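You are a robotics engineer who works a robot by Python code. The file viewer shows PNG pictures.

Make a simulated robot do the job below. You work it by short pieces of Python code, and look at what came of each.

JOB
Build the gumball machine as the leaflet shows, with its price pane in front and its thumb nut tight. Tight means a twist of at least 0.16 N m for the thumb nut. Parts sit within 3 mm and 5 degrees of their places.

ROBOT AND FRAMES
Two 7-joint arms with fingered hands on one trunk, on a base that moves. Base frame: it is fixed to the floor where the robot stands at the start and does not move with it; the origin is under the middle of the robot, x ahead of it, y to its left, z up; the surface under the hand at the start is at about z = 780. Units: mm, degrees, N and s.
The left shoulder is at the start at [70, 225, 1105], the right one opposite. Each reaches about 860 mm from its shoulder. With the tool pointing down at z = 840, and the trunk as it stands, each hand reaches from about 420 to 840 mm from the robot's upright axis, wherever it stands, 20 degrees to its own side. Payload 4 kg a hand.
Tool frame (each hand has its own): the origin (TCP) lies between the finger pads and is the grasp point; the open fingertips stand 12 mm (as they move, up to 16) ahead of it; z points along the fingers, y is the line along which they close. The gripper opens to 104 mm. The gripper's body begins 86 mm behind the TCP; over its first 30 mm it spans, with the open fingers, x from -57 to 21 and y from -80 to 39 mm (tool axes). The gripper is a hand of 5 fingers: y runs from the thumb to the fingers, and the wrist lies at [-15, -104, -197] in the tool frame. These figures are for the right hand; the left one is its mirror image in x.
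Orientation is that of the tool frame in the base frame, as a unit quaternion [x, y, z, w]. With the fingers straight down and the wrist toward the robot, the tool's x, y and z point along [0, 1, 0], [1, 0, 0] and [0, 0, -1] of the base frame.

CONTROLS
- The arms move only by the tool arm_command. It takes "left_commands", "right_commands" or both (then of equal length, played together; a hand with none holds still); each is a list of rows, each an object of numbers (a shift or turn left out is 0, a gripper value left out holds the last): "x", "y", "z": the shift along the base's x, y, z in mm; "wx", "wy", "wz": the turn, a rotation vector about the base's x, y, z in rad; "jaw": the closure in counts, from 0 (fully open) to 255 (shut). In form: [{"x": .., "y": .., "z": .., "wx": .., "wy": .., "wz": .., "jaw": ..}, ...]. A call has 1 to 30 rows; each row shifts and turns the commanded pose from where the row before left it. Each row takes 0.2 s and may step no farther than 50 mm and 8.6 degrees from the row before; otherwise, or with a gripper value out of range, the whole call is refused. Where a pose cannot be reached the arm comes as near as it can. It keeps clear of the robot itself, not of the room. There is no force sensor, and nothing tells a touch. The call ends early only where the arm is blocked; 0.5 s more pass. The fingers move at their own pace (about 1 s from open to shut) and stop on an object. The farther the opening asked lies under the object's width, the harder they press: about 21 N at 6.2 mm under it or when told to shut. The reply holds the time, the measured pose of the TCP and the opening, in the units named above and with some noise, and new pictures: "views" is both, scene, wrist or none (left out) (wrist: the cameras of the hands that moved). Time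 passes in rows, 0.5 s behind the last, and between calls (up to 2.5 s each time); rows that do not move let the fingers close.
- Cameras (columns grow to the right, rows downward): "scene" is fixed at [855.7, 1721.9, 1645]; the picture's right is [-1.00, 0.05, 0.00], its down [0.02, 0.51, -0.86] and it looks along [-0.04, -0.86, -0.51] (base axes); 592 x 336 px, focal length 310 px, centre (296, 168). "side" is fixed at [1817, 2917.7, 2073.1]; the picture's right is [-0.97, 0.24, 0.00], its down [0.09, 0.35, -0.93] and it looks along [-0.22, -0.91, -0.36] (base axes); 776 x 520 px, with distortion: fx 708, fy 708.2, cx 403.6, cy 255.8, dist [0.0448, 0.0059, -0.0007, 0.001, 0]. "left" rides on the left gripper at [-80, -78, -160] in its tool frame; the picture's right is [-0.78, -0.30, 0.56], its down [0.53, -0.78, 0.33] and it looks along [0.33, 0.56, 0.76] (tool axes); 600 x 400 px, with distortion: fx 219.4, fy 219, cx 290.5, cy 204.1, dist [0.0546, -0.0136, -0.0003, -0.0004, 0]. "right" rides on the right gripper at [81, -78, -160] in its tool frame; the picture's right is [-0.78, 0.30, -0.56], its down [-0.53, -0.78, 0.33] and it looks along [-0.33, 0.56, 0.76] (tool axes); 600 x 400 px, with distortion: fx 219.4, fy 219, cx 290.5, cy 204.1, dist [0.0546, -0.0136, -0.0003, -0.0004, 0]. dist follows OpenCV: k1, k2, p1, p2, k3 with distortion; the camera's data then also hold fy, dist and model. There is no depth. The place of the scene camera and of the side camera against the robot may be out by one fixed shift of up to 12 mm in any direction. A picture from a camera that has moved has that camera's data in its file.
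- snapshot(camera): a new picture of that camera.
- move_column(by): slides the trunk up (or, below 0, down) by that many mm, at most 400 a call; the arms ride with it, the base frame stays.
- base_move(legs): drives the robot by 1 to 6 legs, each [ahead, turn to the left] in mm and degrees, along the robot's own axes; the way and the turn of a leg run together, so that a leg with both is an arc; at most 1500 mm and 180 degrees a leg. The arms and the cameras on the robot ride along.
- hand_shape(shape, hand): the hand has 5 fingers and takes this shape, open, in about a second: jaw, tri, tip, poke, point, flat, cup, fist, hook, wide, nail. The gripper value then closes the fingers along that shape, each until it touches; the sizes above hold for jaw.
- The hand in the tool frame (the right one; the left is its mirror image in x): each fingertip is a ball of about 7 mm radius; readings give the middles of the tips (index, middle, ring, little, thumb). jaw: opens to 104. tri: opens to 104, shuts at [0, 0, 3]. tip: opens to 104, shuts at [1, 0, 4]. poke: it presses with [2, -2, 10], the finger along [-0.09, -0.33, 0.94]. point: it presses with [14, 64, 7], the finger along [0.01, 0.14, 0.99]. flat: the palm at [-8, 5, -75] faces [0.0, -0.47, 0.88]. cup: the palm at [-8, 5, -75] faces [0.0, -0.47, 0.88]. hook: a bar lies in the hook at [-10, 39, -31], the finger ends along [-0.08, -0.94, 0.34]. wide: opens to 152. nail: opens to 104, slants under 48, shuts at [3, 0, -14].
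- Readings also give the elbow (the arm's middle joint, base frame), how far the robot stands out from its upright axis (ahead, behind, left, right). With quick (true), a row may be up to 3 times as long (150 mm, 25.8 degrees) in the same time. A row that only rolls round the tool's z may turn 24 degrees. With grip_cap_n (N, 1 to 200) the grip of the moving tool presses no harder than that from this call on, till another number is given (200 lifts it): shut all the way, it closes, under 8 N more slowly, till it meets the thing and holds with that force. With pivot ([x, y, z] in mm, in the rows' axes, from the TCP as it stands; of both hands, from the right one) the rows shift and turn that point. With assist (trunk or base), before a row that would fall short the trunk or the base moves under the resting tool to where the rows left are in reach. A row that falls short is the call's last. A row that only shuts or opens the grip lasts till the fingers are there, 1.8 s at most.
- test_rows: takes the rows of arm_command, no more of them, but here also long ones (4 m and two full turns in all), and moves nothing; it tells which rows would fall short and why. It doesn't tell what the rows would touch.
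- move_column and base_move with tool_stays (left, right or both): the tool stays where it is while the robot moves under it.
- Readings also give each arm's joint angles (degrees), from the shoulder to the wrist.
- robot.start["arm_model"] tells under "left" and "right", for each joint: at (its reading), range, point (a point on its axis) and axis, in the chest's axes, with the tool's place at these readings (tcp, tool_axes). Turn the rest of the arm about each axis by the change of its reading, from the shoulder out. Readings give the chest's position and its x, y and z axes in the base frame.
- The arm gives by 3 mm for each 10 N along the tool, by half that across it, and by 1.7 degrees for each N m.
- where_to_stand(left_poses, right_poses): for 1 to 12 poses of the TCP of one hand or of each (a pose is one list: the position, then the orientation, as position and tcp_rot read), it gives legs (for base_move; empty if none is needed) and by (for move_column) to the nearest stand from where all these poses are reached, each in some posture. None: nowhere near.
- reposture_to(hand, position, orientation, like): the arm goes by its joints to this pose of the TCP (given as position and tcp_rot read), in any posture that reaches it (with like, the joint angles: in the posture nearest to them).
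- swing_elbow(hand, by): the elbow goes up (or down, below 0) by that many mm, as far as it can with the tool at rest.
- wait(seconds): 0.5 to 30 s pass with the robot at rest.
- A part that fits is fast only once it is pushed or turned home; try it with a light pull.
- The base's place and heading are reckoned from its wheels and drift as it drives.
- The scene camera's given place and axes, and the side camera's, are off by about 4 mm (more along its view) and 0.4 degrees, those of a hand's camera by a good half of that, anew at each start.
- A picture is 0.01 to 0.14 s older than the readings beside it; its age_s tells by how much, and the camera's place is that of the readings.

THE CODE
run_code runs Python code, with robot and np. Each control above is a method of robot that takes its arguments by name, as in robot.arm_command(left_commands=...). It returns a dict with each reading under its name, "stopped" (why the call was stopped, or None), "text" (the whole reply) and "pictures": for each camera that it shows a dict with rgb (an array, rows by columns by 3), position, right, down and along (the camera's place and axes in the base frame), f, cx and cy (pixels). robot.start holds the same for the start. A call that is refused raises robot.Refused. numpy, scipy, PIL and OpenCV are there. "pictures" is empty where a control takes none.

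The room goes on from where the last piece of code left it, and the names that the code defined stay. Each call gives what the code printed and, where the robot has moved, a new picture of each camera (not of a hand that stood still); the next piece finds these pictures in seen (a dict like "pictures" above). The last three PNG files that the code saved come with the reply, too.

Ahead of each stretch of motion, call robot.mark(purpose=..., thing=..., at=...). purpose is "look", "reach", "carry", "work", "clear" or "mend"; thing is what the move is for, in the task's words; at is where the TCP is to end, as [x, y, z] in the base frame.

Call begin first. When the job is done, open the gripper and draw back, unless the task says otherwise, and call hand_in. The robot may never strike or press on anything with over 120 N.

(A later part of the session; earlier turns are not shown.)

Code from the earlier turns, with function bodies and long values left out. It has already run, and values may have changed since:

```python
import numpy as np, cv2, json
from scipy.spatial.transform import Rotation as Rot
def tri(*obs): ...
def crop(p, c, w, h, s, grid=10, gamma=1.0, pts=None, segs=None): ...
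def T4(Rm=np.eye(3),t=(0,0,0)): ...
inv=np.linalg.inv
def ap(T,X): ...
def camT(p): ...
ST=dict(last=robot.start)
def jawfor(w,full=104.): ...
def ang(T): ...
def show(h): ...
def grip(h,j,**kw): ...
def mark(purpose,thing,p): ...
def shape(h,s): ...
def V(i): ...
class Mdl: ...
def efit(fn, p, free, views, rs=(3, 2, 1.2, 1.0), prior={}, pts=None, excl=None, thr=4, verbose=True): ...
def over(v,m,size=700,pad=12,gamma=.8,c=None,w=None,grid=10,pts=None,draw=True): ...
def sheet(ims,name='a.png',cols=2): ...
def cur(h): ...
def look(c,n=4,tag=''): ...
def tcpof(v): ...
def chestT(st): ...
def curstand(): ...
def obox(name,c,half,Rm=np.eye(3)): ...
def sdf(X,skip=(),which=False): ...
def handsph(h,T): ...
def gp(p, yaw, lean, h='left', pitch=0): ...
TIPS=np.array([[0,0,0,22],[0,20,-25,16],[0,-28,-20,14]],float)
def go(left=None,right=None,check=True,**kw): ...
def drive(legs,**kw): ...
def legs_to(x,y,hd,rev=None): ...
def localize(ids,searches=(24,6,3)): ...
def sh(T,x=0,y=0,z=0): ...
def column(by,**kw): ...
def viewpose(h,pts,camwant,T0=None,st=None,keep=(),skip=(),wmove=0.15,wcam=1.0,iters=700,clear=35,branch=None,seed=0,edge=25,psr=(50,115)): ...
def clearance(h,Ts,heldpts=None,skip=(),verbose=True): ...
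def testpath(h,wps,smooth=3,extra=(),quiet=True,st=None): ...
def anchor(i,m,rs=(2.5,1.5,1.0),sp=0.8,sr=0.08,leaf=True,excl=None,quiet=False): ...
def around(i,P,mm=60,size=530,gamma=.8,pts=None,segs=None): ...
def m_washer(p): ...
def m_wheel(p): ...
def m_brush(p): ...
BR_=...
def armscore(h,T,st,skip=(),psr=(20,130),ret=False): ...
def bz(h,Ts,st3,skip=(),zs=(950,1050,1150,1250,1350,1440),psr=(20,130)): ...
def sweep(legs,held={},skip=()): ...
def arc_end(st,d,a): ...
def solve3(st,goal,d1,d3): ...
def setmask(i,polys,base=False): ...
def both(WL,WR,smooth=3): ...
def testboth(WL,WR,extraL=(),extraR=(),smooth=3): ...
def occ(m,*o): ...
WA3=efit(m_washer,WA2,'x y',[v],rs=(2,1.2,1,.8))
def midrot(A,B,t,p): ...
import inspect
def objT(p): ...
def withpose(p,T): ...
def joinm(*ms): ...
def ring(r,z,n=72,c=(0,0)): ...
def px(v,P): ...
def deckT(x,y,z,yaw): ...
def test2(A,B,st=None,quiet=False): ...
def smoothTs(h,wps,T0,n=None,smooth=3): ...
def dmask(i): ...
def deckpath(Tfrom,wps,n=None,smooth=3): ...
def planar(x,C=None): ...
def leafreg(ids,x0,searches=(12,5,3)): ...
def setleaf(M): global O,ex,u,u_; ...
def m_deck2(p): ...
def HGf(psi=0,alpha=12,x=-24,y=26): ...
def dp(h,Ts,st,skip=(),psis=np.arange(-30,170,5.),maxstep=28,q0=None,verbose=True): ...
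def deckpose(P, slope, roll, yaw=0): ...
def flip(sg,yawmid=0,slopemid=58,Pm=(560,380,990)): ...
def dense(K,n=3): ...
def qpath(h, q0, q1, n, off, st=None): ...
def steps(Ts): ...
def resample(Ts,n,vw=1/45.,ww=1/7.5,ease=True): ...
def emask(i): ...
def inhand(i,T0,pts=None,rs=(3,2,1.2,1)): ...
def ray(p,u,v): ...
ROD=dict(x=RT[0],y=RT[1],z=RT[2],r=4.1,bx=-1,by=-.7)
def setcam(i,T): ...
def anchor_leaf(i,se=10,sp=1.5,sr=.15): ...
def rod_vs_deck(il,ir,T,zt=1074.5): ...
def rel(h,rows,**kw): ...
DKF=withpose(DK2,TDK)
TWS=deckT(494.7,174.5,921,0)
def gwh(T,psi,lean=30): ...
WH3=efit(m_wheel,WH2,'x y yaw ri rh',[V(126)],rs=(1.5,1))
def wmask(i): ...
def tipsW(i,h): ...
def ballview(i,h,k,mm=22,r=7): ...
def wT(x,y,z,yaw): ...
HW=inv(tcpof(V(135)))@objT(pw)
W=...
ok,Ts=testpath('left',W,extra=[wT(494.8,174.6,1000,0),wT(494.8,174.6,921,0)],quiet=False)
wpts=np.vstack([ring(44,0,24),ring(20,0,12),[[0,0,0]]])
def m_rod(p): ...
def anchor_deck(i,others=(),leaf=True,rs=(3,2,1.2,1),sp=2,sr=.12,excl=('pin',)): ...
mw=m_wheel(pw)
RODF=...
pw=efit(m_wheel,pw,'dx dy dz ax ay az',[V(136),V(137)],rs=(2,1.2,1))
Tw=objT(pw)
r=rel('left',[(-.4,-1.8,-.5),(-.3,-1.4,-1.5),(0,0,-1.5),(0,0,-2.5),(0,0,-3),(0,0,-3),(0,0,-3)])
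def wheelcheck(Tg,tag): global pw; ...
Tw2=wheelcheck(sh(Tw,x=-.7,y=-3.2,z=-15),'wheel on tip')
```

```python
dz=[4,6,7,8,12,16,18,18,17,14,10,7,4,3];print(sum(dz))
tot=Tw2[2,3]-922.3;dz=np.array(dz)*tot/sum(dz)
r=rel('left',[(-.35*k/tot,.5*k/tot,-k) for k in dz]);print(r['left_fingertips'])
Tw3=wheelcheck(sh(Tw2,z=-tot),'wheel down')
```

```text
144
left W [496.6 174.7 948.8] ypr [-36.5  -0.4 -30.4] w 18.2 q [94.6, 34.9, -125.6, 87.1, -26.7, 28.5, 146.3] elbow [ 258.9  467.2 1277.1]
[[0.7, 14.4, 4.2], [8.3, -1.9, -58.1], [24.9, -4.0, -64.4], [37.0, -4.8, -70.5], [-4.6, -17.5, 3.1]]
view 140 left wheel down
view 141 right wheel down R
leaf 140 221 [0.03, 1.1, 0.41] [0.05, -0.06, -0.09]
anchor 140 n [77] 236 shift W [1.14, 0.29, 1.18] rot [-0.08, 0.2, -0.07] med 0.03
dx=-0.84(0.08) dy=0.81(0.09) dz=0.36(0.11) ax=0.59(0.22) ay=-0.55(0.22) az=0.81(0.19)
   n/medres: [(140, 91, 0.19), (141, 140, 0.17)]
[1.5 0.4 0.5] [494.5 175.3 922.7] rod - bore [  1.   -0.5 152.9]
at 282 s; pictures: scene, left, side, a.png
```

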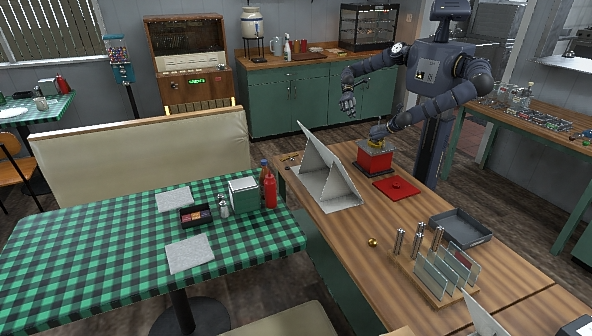

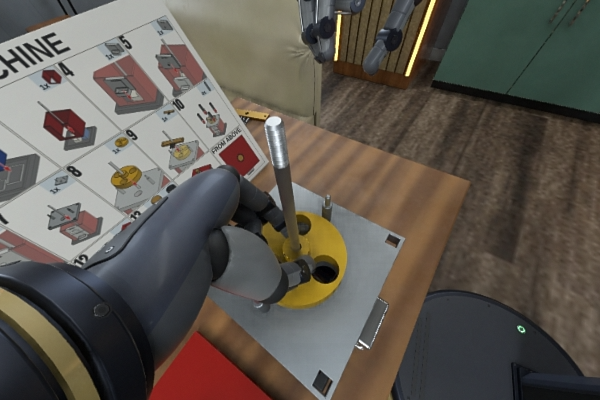

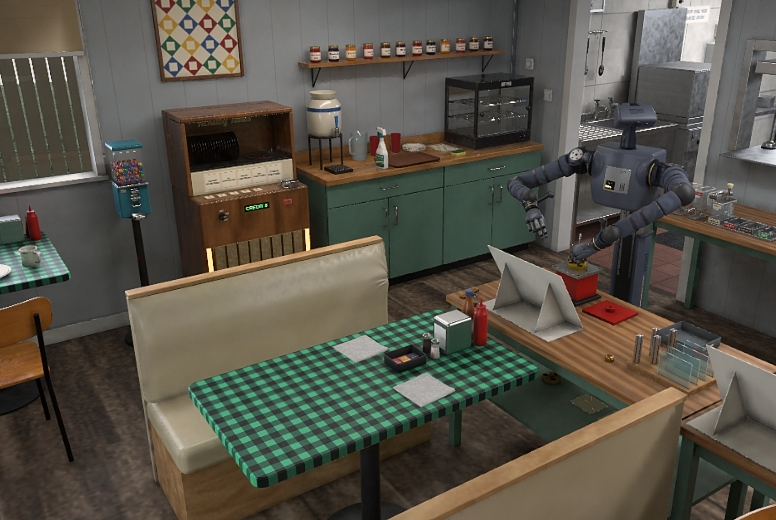

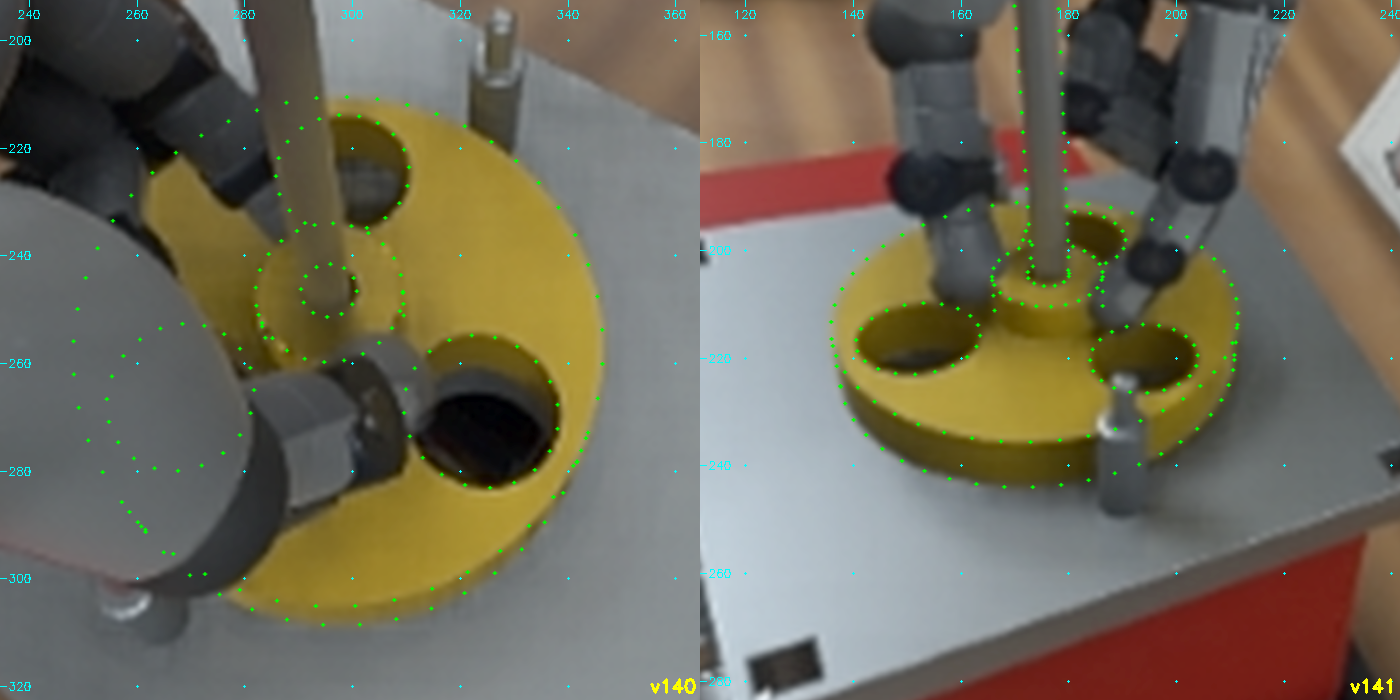

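```python
mark('clear','yellow wheel',sh(cur('left'),x=25,y=45,z=85))
r=rel('left',[(0,0,-1.3),(0,0,0,jawfor(30)),(0,0,0,jawfor(42)),(0,0,6),(1,1,16),(3,5,22),(8,14,20),(9,16,14),(4,9,7)])
b=look('left',4,'wheel set');ib=b['id'];a=look('right',4,'wheel set R');ia=a['id'];setcam(ia,camT(V(137)));anchor_leaf(ib);anchor_deck(ib,[m_wheel(pw)])
pw=efit(m_wheel,withpose(WH3,TWS),'dx dy dz ax ay az',[V(ib),V(ia)],rs=(3,2,1.2,1));WHF=pw;print(objT(pw)[:3,3])
P=[858.5,-106.4,785];sheet([around(i,P,75) for i in(5,6,9,73,91,92)],cols=3)
sheet([over(V(ib),m_wheel(pw)),over(V(ia),m_wheel(pw))],'b.png')
```

```text
left W [ 521.2  218.7 1034.3] ypr [-36.4  -0.4 -30.4] w 42.9 q [103.8, 37.9, -125.1, 83.0, -24.4, 41.1, 148.1] elbow [ 243.7  480.6 1318.9]
view 142 left wheel set
view 143 right wheel set R
leaf 142 221 [0.46, 1.17, 0.39] [0.0, -0.09, -0.07]
anchor 142 n [112] 225 shift W [1.55, 0.71, 0.76] rot [-0.03, 0.22, -0.04] med 0.02
dx=0.06(0.06) dy=0.15(0.07) dz=0.31(0.07) ax=-0.21(0.16) ay=0.14(0.17) az=1.11(0.15)
   n/medres: [(142, 144, 0.16), (143, 161, 0.11)]
[494.8 174.7 921.3]
at 285 s; pictures: scene, left, side, a.png, b.png
```

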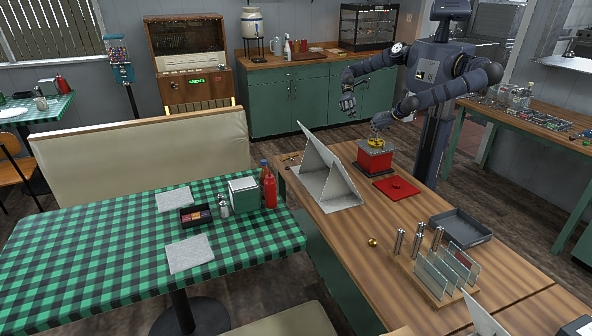

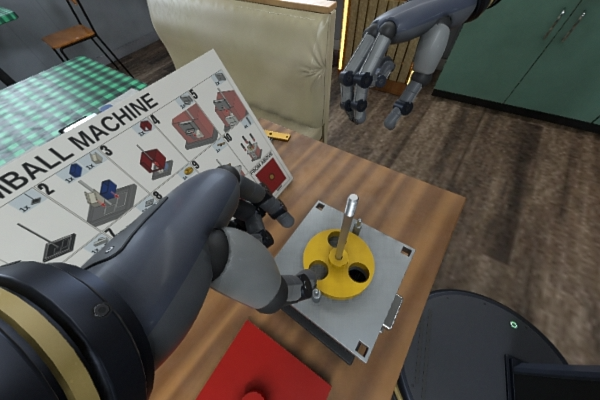

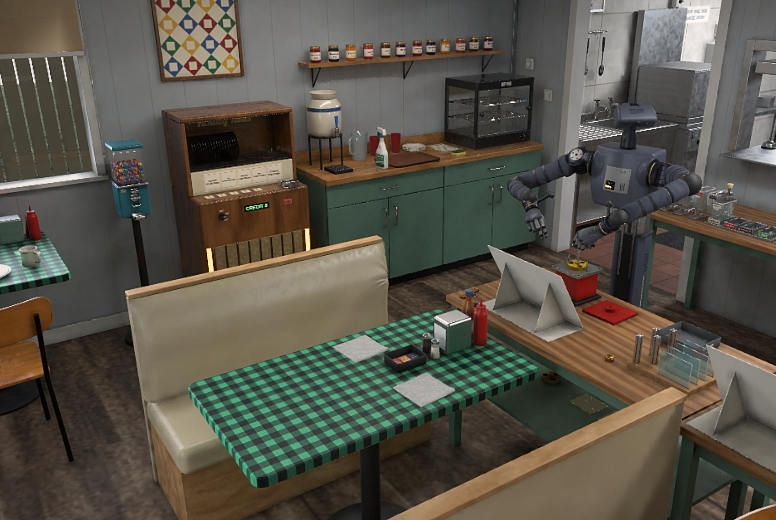

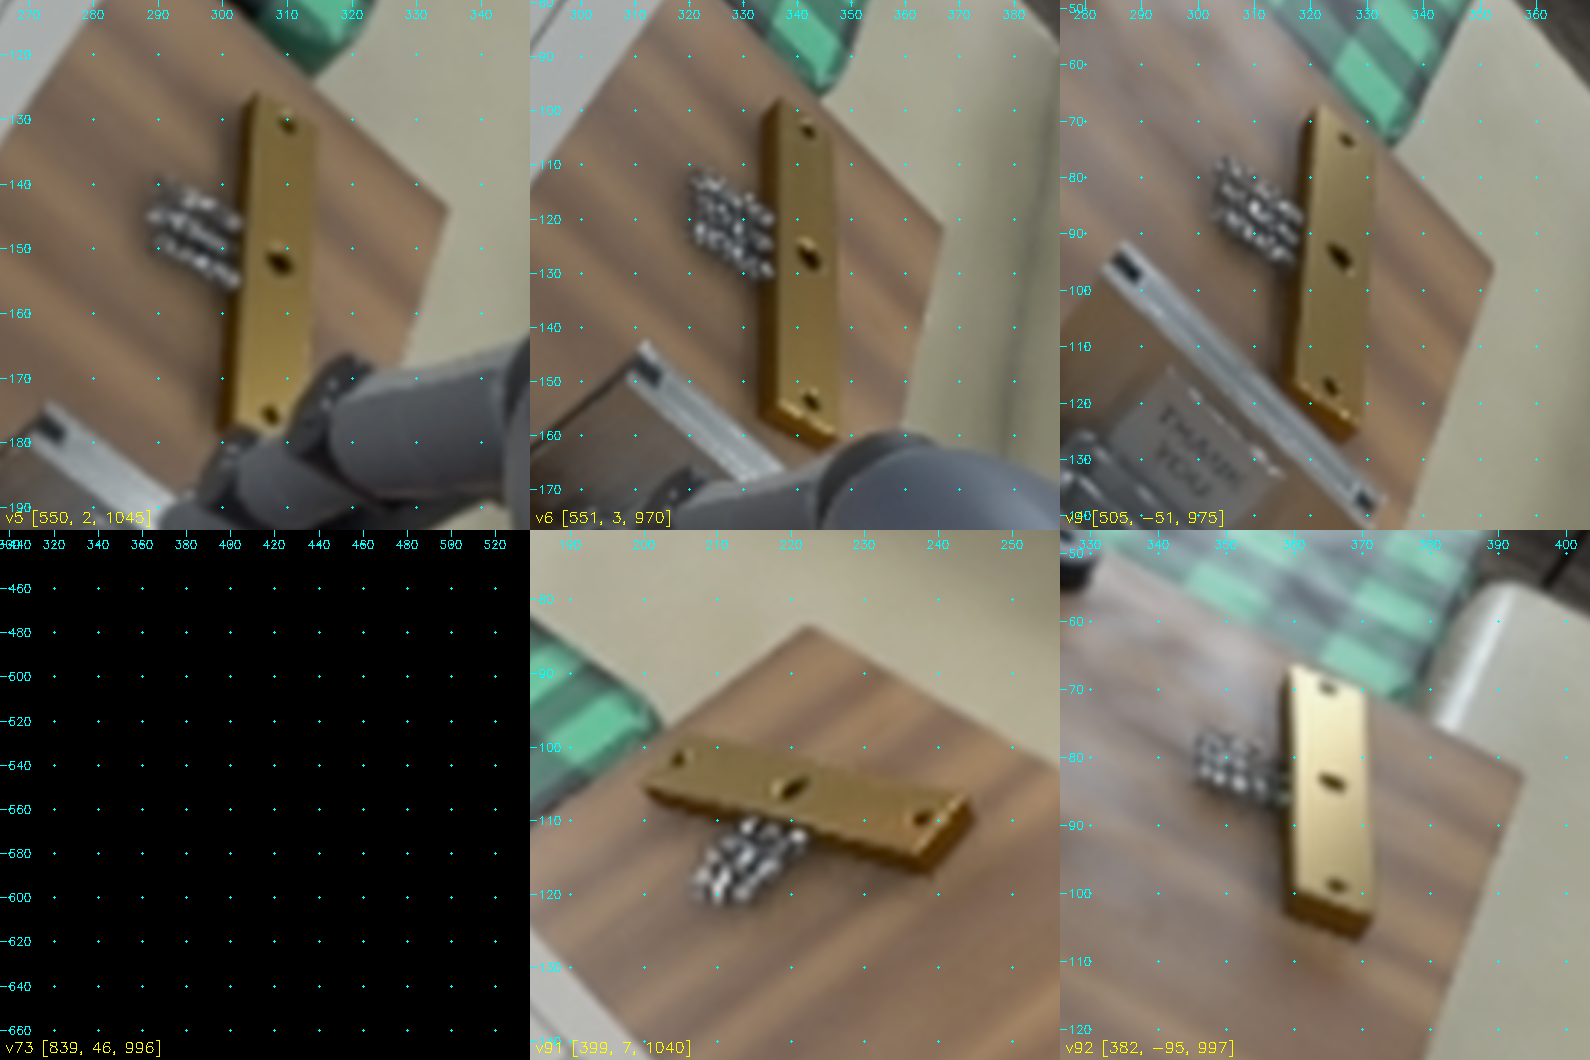

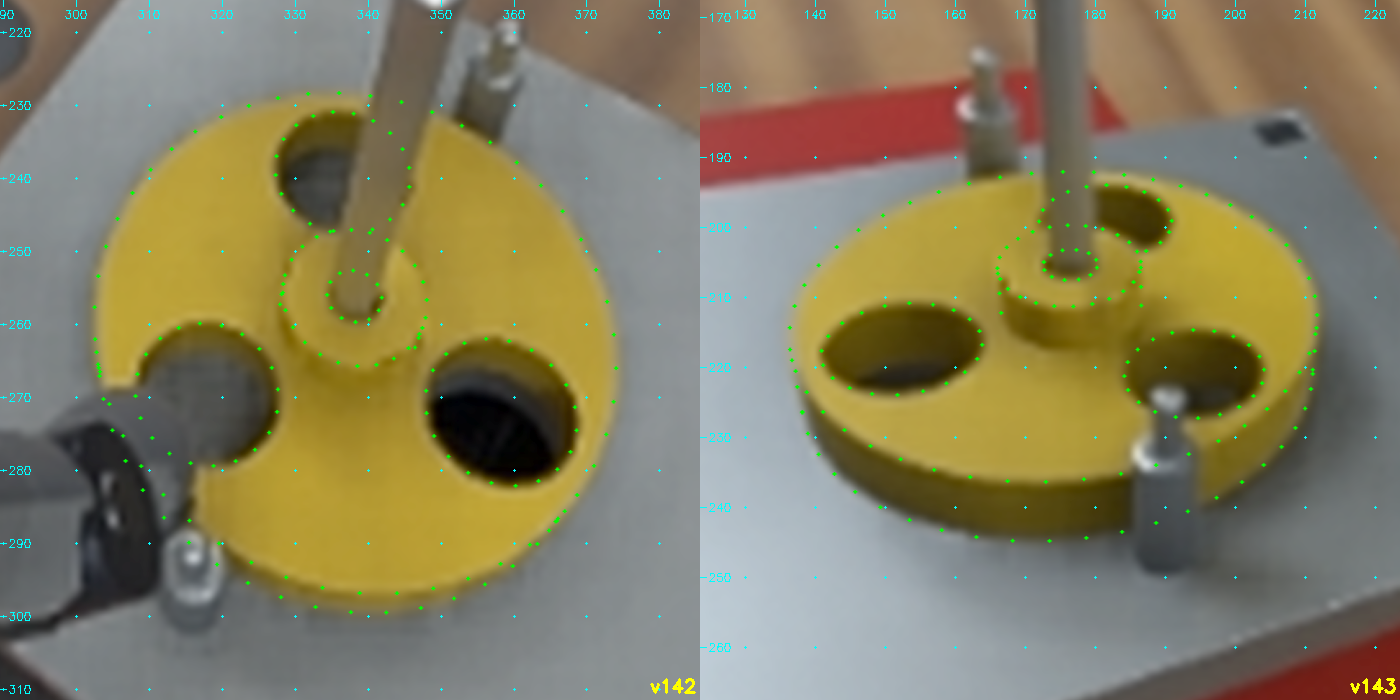

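```python
obox('wheel',(494.7,174.5,929),(38,38,8))
ids=[5,6,8,9,90,91,92,93,15,16]
pb=efit(m_brush,withpose(BR_,objT(BR_)),'dx dy dz ax ay az w L t ri py rp',[V(i) for i in ids],rs=(1.5,1,1));TBR=objT(pb);print(TBR.round(3),Rot.from_matrix(TBR[:3,:3]).as_euler('ZYX',degrees=True))
print(ap(TBR,[[x,y,0] for x in(-pb['w']/2,pb['w']/2) for y in(-59,59)]))
print(tri((V(6),321.5,116),(V(91),208.5,119.5),(V(92),345.8,79)))
sheet([over(V(i),m_brush(pb),size=530,pad=16) for i in(6,9,91,92,93,90)],cols=3)
```

```text
dx=0.01(0.07) dy=-0.05(0.07) dz=-0.22(0.08) ax=-0.26(0.32) ay=-0.19(0.10) az=0.12(0.09) w=23.83(0.17) L=117.97(0.15) t=8.27(0.08) ri=3.99(0.10) py=51.93(0.11) rp=2.71(0.08)
   n/medres: [(5, 88, 0.15), (6, 101, 0.15), (8, 97, 0.19), (9, 97, 0.42), (90, 103, 0.16), (91, 102, 0.16), (92, 101, 0.15), (93, 99, 0.17), (15, 104, 0.21), (16, 104, 0.23)]
[[   0.3    1.    -0.   858.5]
 [  -1.     0.3    0.  -106.5]
 [   0.     0.     1.   780.5]
 [   0.     0.     0.     1. ]] [-74.5  -0.3   0.1]
[[ 798.4 -110.8  780.3]
 [ 912.1  -79.2  780.6]
 [ 804.8 -133.8  780.5]
 [ 918.5 -102.2  780.7]]
(array([849.5, -68.1, 784.8]), [0.8, 1.3, 1.1])
at 285 s; pictures: a.png
```

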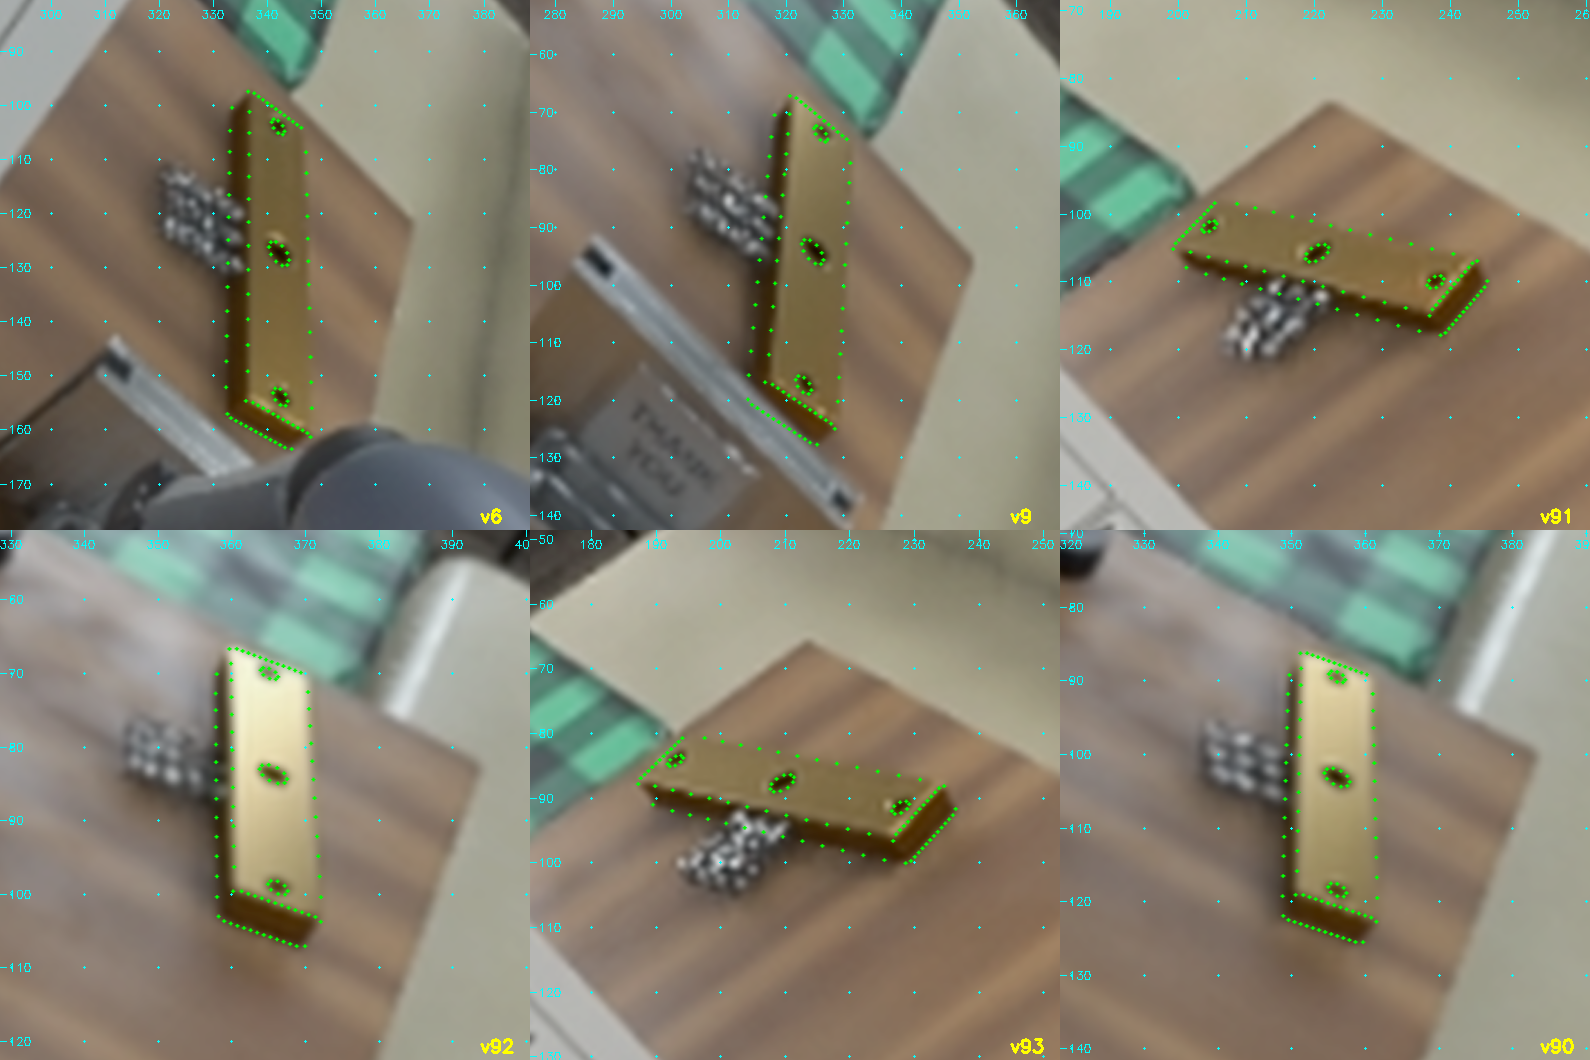

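```python
BRP=dict(BR_,w=24.,L=118.,t=8.,ri=4.4,py=52.,rp=2.9);TBR=deckT(858.5,-106.5,780,-74.5);TBS=deckT(494.8,174.6,949,0)
def gbr(T,lean=11,y=-27): return T@gp([0,y,-3],0,lean,'right')
for lean in(6,11,16):
    hp,hr=handsph('right',gbr(TBR,lean));ds,ks=sdf(hp,(),True);ds=ds-hr;print(lean,{k:(round(ds[i].min()),int(ds[i].argmin())) for i,k in enumerate(ks) if ds[i].min()<40})
    hp,hr=handsph('right',gbr(TBS,lean));ds,ks=sdf(hp,(),True);ds=ds-hr;print('   ',{k:(round(ds[i].min()),int(ds[i].argmin())) for i,k in enumerate(ks) if ds[i].min()<30})
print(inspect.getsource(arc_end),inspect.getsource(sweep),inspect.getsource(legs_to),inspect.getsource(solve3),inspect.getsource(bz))
out=[]
for x,y,a in[(89,49,42),(95,30,30),(95,20,15),(95,-40,15),(95,-40,30),(95,-100,15),(95,-100,30),(95,-100,45),(95,-40,45),(95,-150,30)]:
    zs=(1000,1080,1160,1240,1320,1400)
    f=lambda T:[int(armscore('right',T,[x,y,a,z],skip=('rod','wheel','dpL','dpR','deck'))) for z in zs]
    print((x,y,a),'pick',f(gbr(TBR)),'hi',f(gbr(sh(TBS,z=140))),'seat',f(gbr(TBS)))
```

```text
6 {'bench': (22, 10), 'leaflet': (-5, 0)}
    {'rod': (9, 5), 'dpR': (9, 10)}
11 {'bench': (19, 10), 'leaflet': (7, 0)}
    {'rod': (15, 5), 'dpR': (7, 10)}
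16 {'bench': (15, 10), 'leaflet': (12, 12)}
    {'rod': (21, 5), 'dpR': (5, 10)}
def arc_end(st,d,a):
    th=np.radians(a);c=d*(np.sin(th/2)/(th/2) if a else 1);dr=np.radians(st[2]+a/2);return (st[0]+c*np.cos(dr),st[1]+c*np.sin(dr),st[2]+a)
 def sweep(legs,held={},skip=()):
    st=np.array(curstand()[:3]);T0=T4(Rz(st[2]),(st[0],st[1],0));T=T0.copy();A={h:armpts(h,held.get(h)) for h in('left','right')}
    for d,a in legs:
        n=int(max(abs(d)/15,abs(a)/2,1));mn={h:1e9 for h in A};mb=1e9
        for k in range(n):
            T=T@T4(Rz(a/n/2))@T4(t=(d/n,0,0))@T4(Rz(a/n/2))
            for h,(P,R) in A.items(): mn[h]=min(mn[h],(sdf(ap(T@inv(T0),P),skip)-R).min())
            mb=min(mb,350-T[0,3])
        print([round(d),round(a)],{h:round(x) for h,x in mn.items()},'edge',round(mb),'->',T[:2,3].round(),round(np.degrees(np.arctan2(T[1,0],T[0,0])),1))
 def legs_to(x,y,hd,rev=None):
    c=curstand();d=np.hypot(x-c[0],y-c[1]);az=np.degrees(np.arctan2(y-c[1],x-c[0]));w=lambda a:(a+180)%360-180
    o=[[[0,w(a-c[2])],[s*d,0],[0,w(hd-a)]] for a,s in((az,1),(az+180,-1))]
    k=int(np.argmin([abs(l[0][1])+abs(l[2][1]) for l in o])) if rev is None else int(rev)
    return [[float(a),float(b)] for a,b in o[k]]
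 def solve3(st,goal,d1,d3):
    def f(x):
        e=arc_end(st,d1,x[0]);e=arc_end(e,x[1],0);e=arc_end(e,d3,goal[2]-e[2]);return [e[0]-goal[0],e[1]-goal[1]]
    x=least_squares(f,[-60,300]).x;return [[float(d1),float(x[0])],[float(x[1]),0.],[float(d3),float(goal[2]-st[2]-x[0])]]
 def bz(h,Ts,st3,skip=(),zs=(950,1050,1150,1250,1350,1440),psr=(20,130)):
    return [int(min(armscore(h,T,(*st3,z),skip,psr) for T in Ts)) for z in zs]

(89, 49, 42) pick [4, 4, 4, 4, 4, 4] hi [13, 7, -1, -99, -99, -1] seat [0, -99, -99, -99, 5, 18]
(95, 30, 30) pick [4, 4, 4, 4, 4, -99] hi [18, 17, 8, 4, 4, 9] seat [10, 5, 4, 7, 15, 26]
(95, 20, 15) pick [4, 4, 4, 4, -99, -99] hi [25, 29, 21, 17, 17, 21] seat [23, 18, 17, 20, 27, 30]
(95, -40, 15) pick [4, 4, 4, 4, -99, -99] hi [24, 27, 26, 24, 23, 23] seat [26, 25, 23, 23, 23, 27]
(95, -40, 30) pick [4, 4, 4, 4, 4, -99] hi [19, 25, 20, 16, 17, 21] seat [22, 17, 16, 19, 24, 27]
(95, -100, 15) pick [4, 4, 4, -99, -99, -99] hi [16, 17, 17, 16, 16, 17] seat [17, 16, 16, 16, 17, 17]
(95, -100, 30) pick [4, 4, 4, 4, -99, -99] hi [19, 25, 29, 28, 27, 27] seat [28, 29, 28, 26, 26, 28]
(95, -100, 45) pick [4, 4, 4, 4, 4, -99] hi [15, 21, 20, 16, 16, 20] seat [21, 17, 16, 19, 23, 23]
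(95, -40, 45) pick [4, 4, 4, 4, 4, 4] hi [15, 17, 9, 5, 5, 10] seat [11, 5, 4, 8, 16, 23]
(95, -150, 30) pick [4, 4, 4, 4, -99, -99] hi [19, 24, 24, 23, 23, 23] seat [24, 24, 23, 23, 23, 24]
at 285 s; pictures: none, as the robot has not moved
```

```python
mark('reach','brush bar',gbr(TBR))
shape('right','nail')
grip('right',jawfor(35),grip_cap_n=200)
b=look('left',6,'nail shape');ib=b['id'];setcam(ib,camT(V(142)));a=look('right',6,'nail shape R');ia=a['id']
Tr=tcpof(V(137));tp=ap(Tr,np.array(ST['last']['right_fingertips']))
sheet([around(ib,ap(Tr,[0,0,-30]),70,size=800,pts=np.vstack([tp,Tr[:3,3]])),crop(V(ia),(305,235),110,110,800/110,pts=ap(tcpof(V(ia)),np.array(ST['last']['right_fingertips'])))]);print(inv(Tr)@camT(V(ib)))
```

```text
right nail 97.2 [[0.8, 58.5, 1.7], [-8.2, -2.9, -44.8], [-24.3, -6.7, -55.0], [-36.3, -8.6, -61.6], [-0.1, -59.2, 2.5]]
right W [ 540.6   10.7 1027. ] ypr [48.6 21.7 23.3] w 34.3 q [42.4, 54.4, -51.7, 113.8, 67.2, -35.7, 24.6] elbow [ 312.3 -424.4 1121.9]
   tips [[2.6, 24.8, -14.3], [-9.4, -4.3, -47.0], [-25.2, -6.6, -55.0], [-36.3, -8.6, -61.6], [1.5, -25.4, -14.8]]
view 144 left nail shape
view 145 right nail shape R
[[  0.2   0.5  -0.8 283.1]
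 [ -1.   -0.1  -0.3 165.7]
 [ -0.2   0.8   0.5 -21.5]
 [  0.    0.    0.    1. ]]
at 288 s; pictures: scene, side, a.png
```

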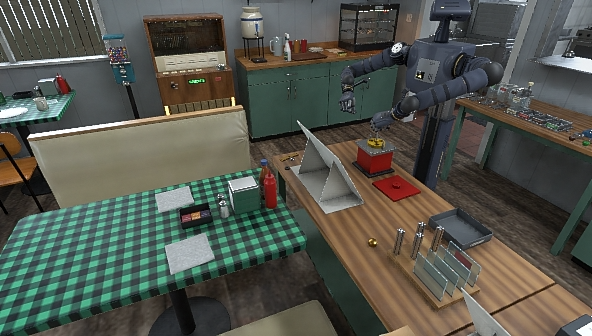

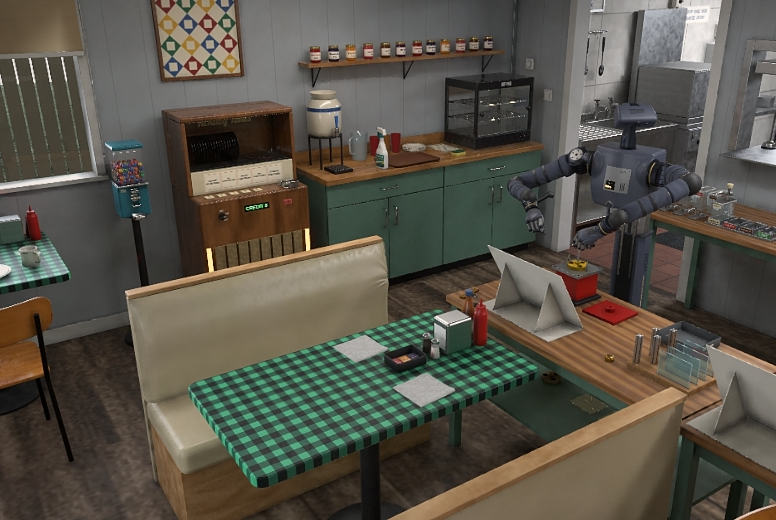

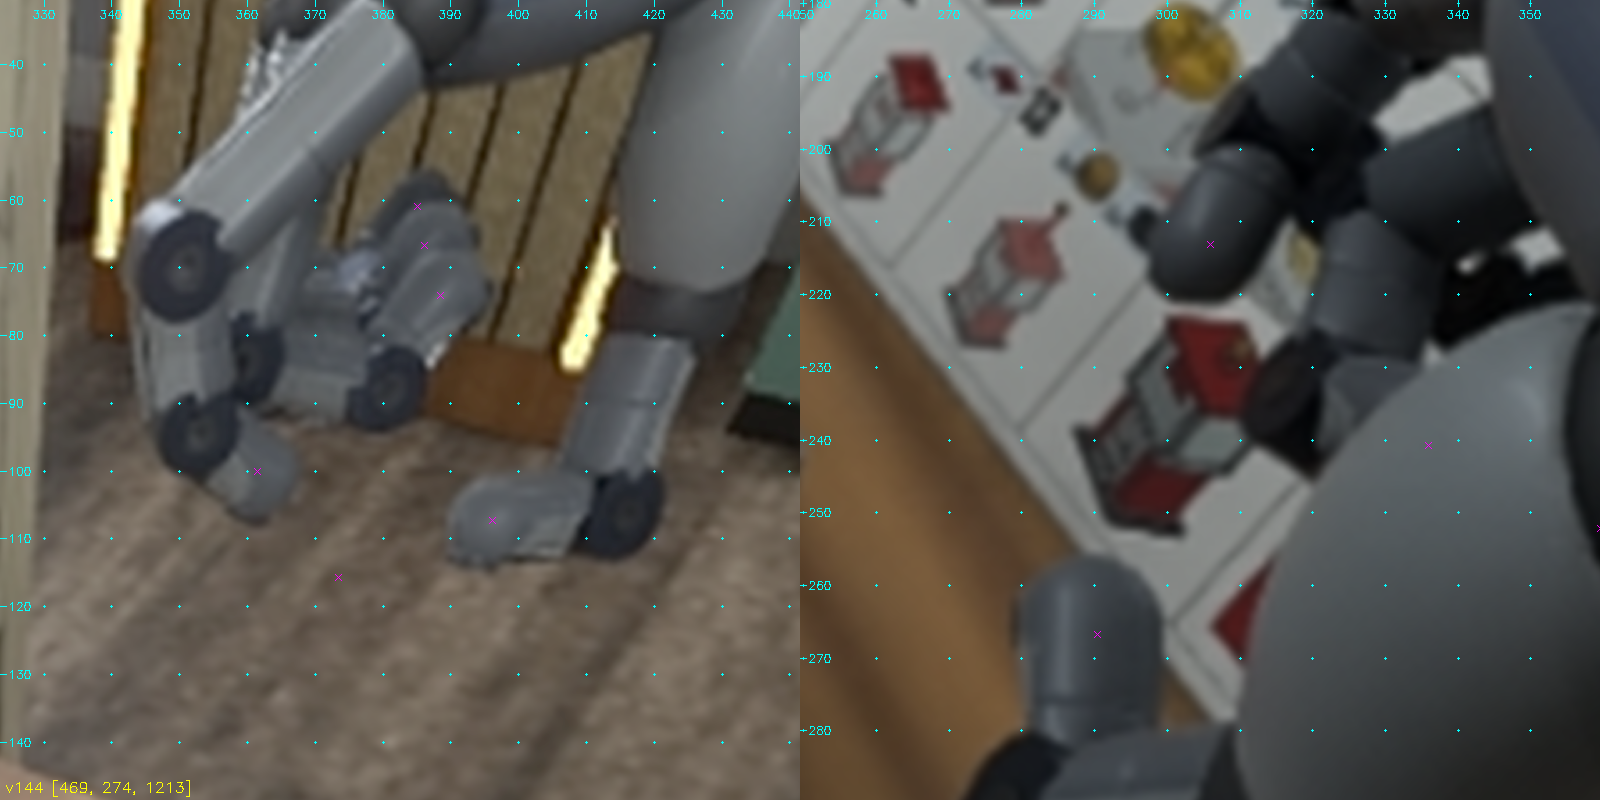

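```python
def gbr(T,lean=12,y=-27,zt=8.5): return T@gp([0,y,zt],0,lean,'right')@T4(t=(-2,0,14.5))
GB=gbr(TBR);print(GB[:3,3],ang(GB))
hp,hr=handsph('right',GB);ds,ks=sdf(hp,(),True);ds=ds-hr;print({k:(round(ds[i].min()),int(ds[i].argmin())) for i,k in enumerate(ks) if ds[i].min()<40})
sweep([[93,0]])
s0=list(curstand());s1=list(arc_end(s0[:3],93,0))+[1160]
print([armscore('left',cur('left'),s,ret=True) for s in(s0,s1[:3]+[s0[3]],s1)])
R1=chestT(s1)@inv(chestT(s0))@cur('right');print(R1[:3,3],clearance('right',[R1],TIPS[:,:3]))
WR=[(midrot(R1,GB,.45,[740,-110,900]),35,None),(midrot(R1,GB,.92,[812,-165,850]),30,None),(sh(GB,y=-16,z=32),18,None)]
B=smoothTs('right',WR,R1);print(len(B));test2(None,B+[GB],s1);clearance('right',B,TIPS[:,:3]+[0,0,-14]);
print([armscore('right',T,s1,skip=('leaflet',),ret=True) for T in(GB,gbr(sh(TBS,z=140)),gbr(TBS))])
```

```text
[ 833.5 -113.4  773.9] [-74.5  -0.   12. ]
{'bench': (15, 10), 'leaflet': (7, 0)}
[93, 0] {'left': 48, 'right': 135} edge 257 -> [93. 25.] 12.1
[(53, {'q': [70, 42, -71, 83, 109, -62, -8], 'ps': 76, 'm': 53, 'ce': 185, 'cs': 326, 'ch': 61, 'E': [220, 492, 1183]}), (36, {'q': [40, 40, -35, 107, 87, -78, 7], 'ps': 52, 'm': 36, 'ce': 185, 'cs': 286, 'ch': 61, 'E': [247, 498, 1081]}), (35, {'q': [61, 46, -44, 108, 100, -77, 16], 'ps': 60, 'm': 35, 'ce': 185, 'cs': 292, 'ch': 61, 'E': [277, 528, 1057]})]
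hand [97]
held [93]
[631.5  30.2 920.6] [[97.1 92.9]]
21
every row is in reach
hand [97, 95, 92, 89, 91, 99, 108, 114, 121, 119, 113, 108, 105, 84, 65, 50, 39, 27, 19, 18, 19]
held [99, 106, 118, 104, 95, 91, 93, 101, 111, 119, 120, 114, 107, 101, 94, 87, 78, 65, 53, 43, 40]
[(30, {'q': [72, 20, -93, 50, 45, -83, 130], 'ps': 92, 'm': 31, 'ce': 77, 'cs': 290, 'ch': 14, 'E': [523, -212, 1062]}), (22, {'q': [116, 17, -90, 122, 77, -91, 122], 'ps': 108, 'm': 22, 'ce': 192, 'cs': 150, 'ch': 55, 'E': [507, -193, 1301]}), (18, {'q': [96, 14, -101, 125, 53, -92, 130], 'ps': 100, 'm': 18, 'ce': 96, 'cs': 150, 'ch': 3, 'E': [537, -174, 1192]})]
at 288 s; pictures: scene, side
```

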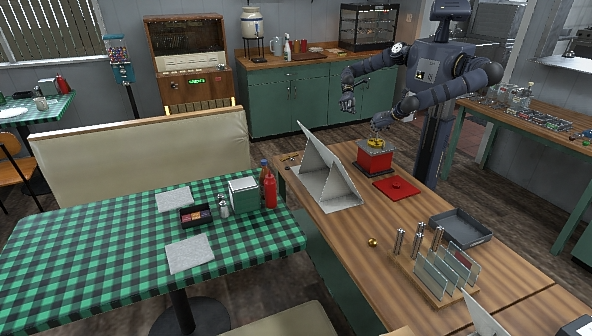

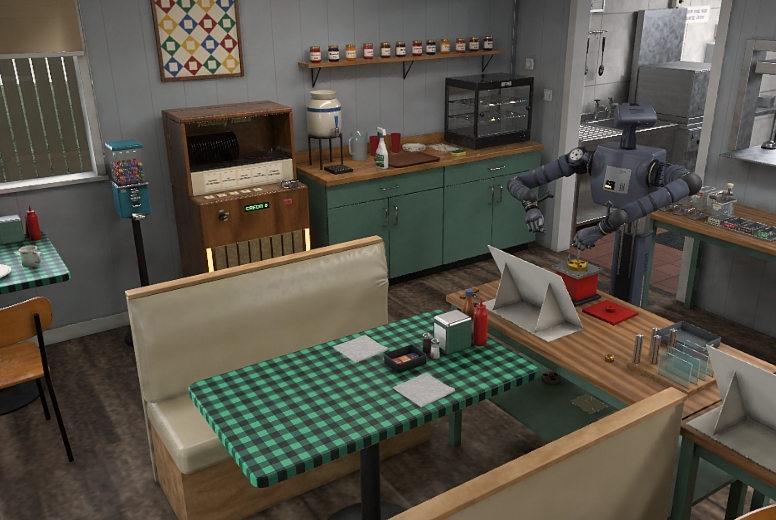

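```python
GB=gbr(TBR,14,-28)
drive([[93,0]],tool_stays='left')
column(1160-curstand()[3],tool_stays='left')
a=look('right',4,'stand B R');b=look('left',4,'stand B L');localize([a['id'],b['id']]);show('left');show('right')
keep=[((494,174,1030),(45,75,100)),((430,140,1180),(100,90,130))]
TOL=viewpose('left',[[494,174,1075],[494,226,1092],[494,122,1092],[494,226,950],[494,122,950],[419,249,921],[569,249,921]],np.array([480,400,1150]),keep=keep,wmove=.35,iters=900,psr=(20,115),clear=25)
```

```text
time_s: 290.2
 ['trunk travel left (down, up): [-761.0, 179.0]', 'robot x, y, heading: [82.1, 48.2, 32.4]', 'stands out: [584.0, 270.0, 535.0, 563.0]']
stand [  94.5   23.9   12.1 1266.7]
column [  92.3   23.1   12.1 1161.9] [-654.0, 286.0]
view 146 right stand B R
view 147 left stand B L
shift [0.51, 1.87, 0.01] +- [0.47, 0.6, 0.07] n [405, 224] med 0.02 fix [[-0.05, 0.53, 0.31, -0.02, -0.01, 0.02], [0.01, -0.08, -0.24, 0.01, -0.01, -0.0]] stand [  92.8   24.9   12.1 1161.9]
left W [ 521.6  219.9 1034. ] ypr [-36.4  -0.4 -30.4] w 42.9 q [127.4, 47.4, -133.1, 107.9, -27.5, 38.2, 162.9] elbow [ 254.3  526.3 1294.6]
right W [633.6  32.1 920.4] ypr [48.6 21.8 23.2] w 34.6 q [42.3, 54.3, -51.8, 113.5, 67.1, -35.5, 24.4] elbow [ 403.9 -398.6 1017.5]
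left [ 548.  297. 1000.] [-42.  16. -44.] (0, 31, 20, array([ 481.,  398., 1150.]), [[440.0, 144.0], [435.0, 143.0], [464.0, 111.0], [368.0, 265.0], [400.0, 218.0], [422.0, 347.0], [298.0, 254.0]])
at 292 s; pictures: scene, right, side
```

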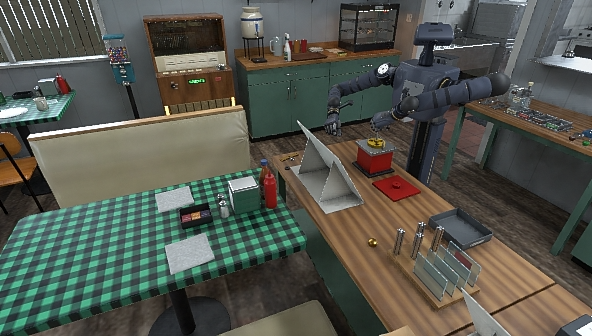

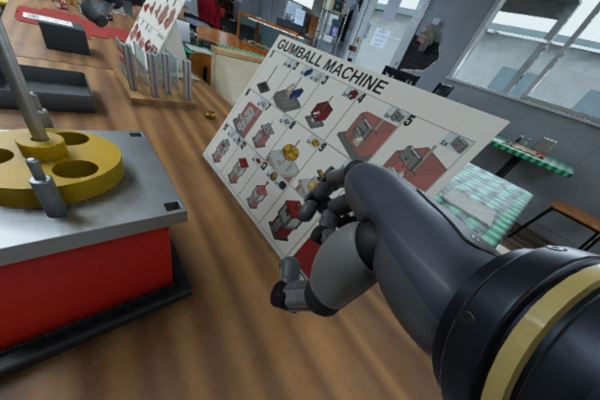

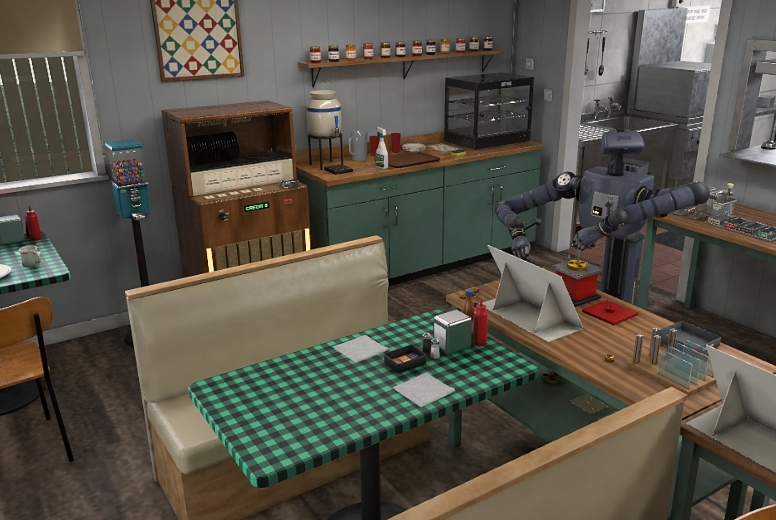

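```python
R1=cur('right')
WR=[(midrot(R1,GB,.45,[740,-110,900]),35,None),(midrot(R1,GB,.92,[812,-168,845]),30,None),(sh(GB,y=-16,z=34),18,None)]
WL=[(TOL,8,None,2.5)]
ok=testboth(WL,WR,extraR=[GB]);A,B=both(WL,WR);clearance('left',A,TIPS[:,:3]);clearance('right',B+[GB],TIPS[:,:3]+[0,0,-14])
if ok:
    go(left=WL,right=WR)
    a=look('right',6,'brush pre');ia=a['id'];b=look('left',4,'observer L');ib=b['id']
    anchor_leaf(ib);anchor_deck(ib,[m_wheel(WHF)]);IOBS=ib
    sheet([over(V(ia),m_brush(withpose(BRP,TBR)),pad=30),over(V(ib),joinm(m_deck2(DKF),m_rod(RODF),m_wheel(WHF)))])
```

```text
every row is in reach
left 
hand [63, 64, 67, 72, 76, 81, 86, 91, 96, 97, 98, 99, 101, 102, 104, 106, 108, 109, 110, 111, 111]
held [47, 48, 51, 56, 60, 65, 69, 69, 69, 69, 70, 71, 72, 74, 76, 78, 81, 83, 86, 88, 89]
hand [95, 93, 90, 87, 90, 98, 107, 114, 122, 120, 115, 110, 107, 91, 72, 57, 46, 32, 21, 16, 16, 13]
held [99, 105, 116, 103, 93, 90, 92, 100, 110, 119, 120, 112, 105, 98, 91, 84, 75, 64, 53, 44, 42, 8]
left W [547.8 297.1 998.4] ypr [-41.9  16.  -43.4] w 42.9 q [105.6, 60.1, -121.2, 94.4, -12.4, 47.1, 138.9] elbow [ 230.5  565.7 1196.8]
   err [-0.   0.3 -1.7] [ 0.2  0.  -0.1] rows 20
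right W [ 831.3 -128.3  807.5] ypr [-74.5  -0.1  14.2] w 34.6 q [52.4, 18.3, -42.4, 59.9, 3.4, -95.8, 110.7] elbow [ 483.1 -213.9  979. ]
   err [-1.7  1.2 -0.4] [ 0.2 -0.2  0. ] rows 20
view 148 right brush pre
view 149 left observer L
leaf 149 278 [-0.62, 0.2, 0.41] [0.04, -0.0, -0.05]
anchor 149 n [128] 279 shift W [1.51, -0.41, 1.3] rot [-0.18, 0.11, -0.12] med 0.02
at 297 s; pictures: scene, right, left, side, a.png
```

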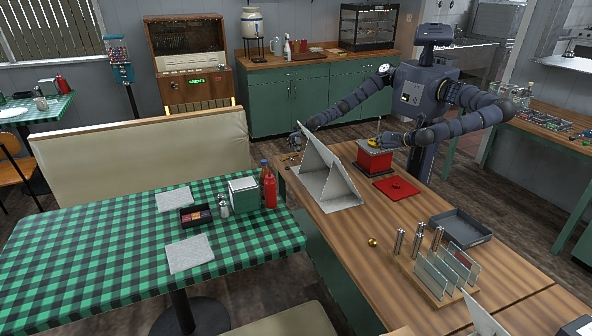

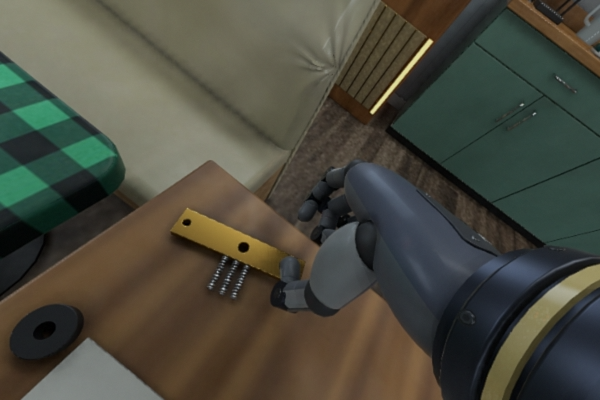

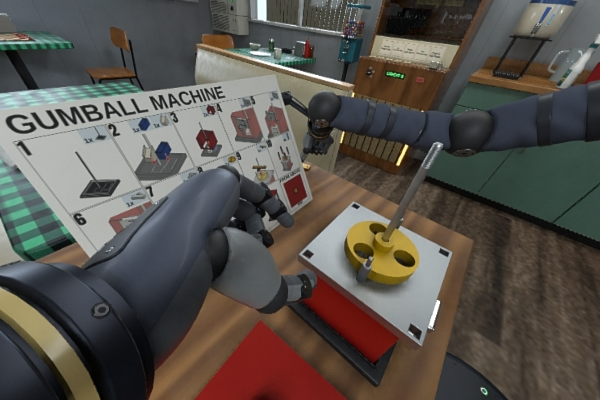

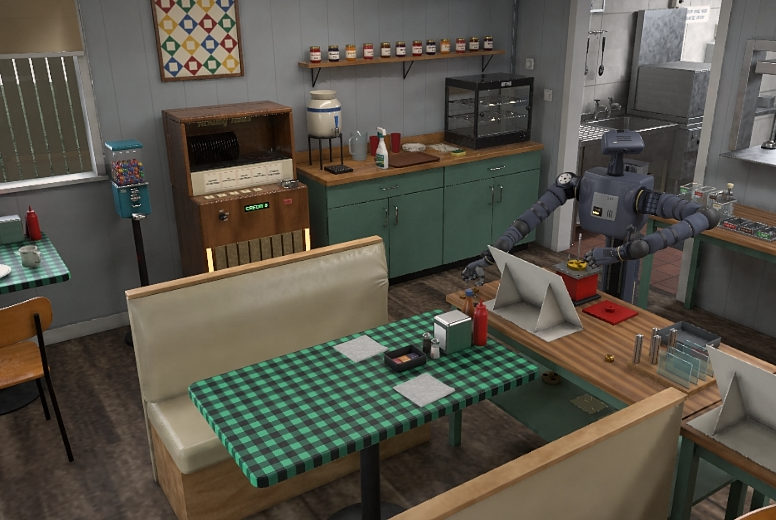

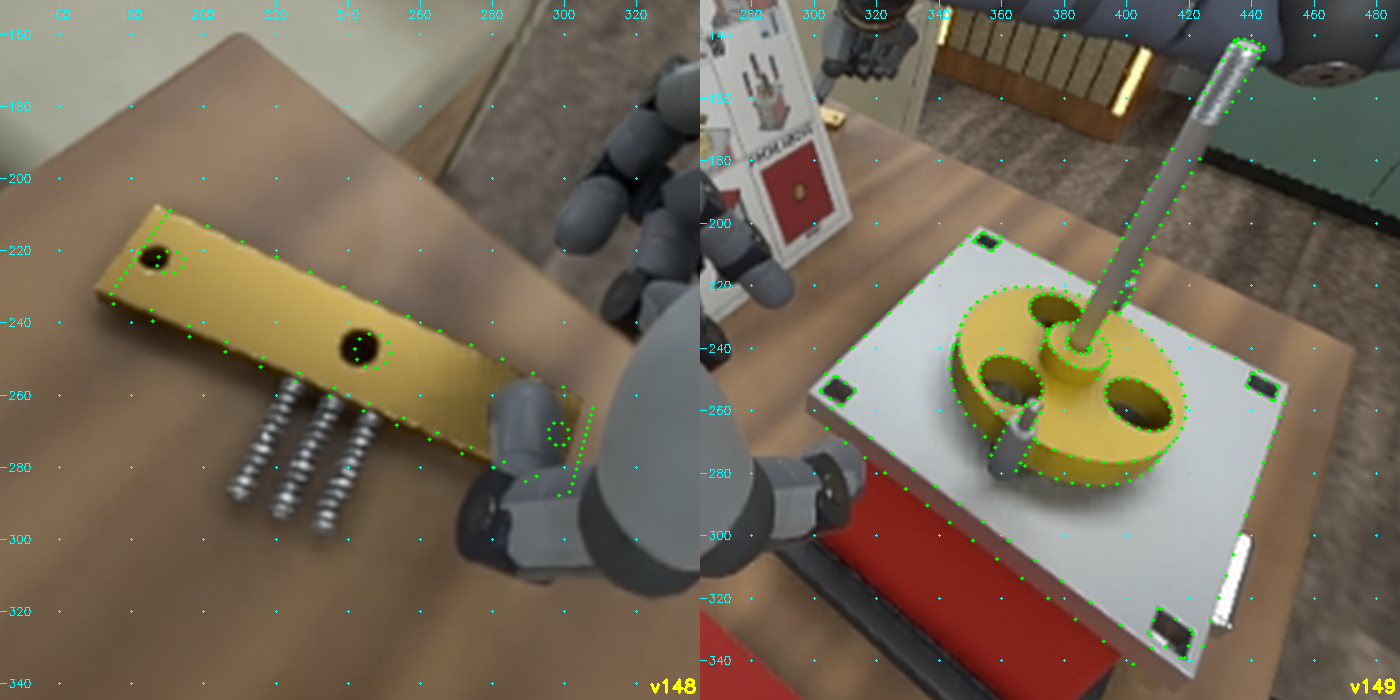

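```python
def bmask(i): setmask(i,[[(270,254),(302,254),(305,310),(268,312)],[(295,195),(330,180),(335,250),(305,245),(295,222)]],base=True)
bmask(148)
pb=efit(m_brush,withpose(BRP,TBR),'dx dy dz az',[V(148)],rs=(5,3,2,1.2,1));pb=efit(m_brush,pb,'dx dy dz az w ri rp L',[V(148)],rs=(1.2,1),prior=dict(L=.5,w=.3))
print(efit(m_washer,WA3,'x y z',[V(148)],rs=(7,4,2,1.2,1),verbose=False))
sheet([over(V(148),m_brush(pb),pad=10),around(149,cur('right')[:3,3]+[-30,90,170],90,size=700)])
```

```text
dx=3.15(0.23) dy=1.79(0.20) dz=-0.08(0.67) az=-0.39(0.16)
   n/medres: [(148, 59, 0.13)]
dx=2.98(0.19) dy=1.89(0.22) dz=0.51(0.71) az=-0.30(0.15) w=23.82(0.17) ri=4.68(0.14) rp=3.05(0.11) L=117.98(0.29)
   n/medres: [(148, 59, 0.13)]
{'x': 919.4101961781324, 'y': 6.400245270152263, 'z': 760.412765716403, 'r': 13.719678389557677, 'h': 9.425137276499749, 'ri': 3.9835334478757316}
at 297 s; pictures: a.png
```

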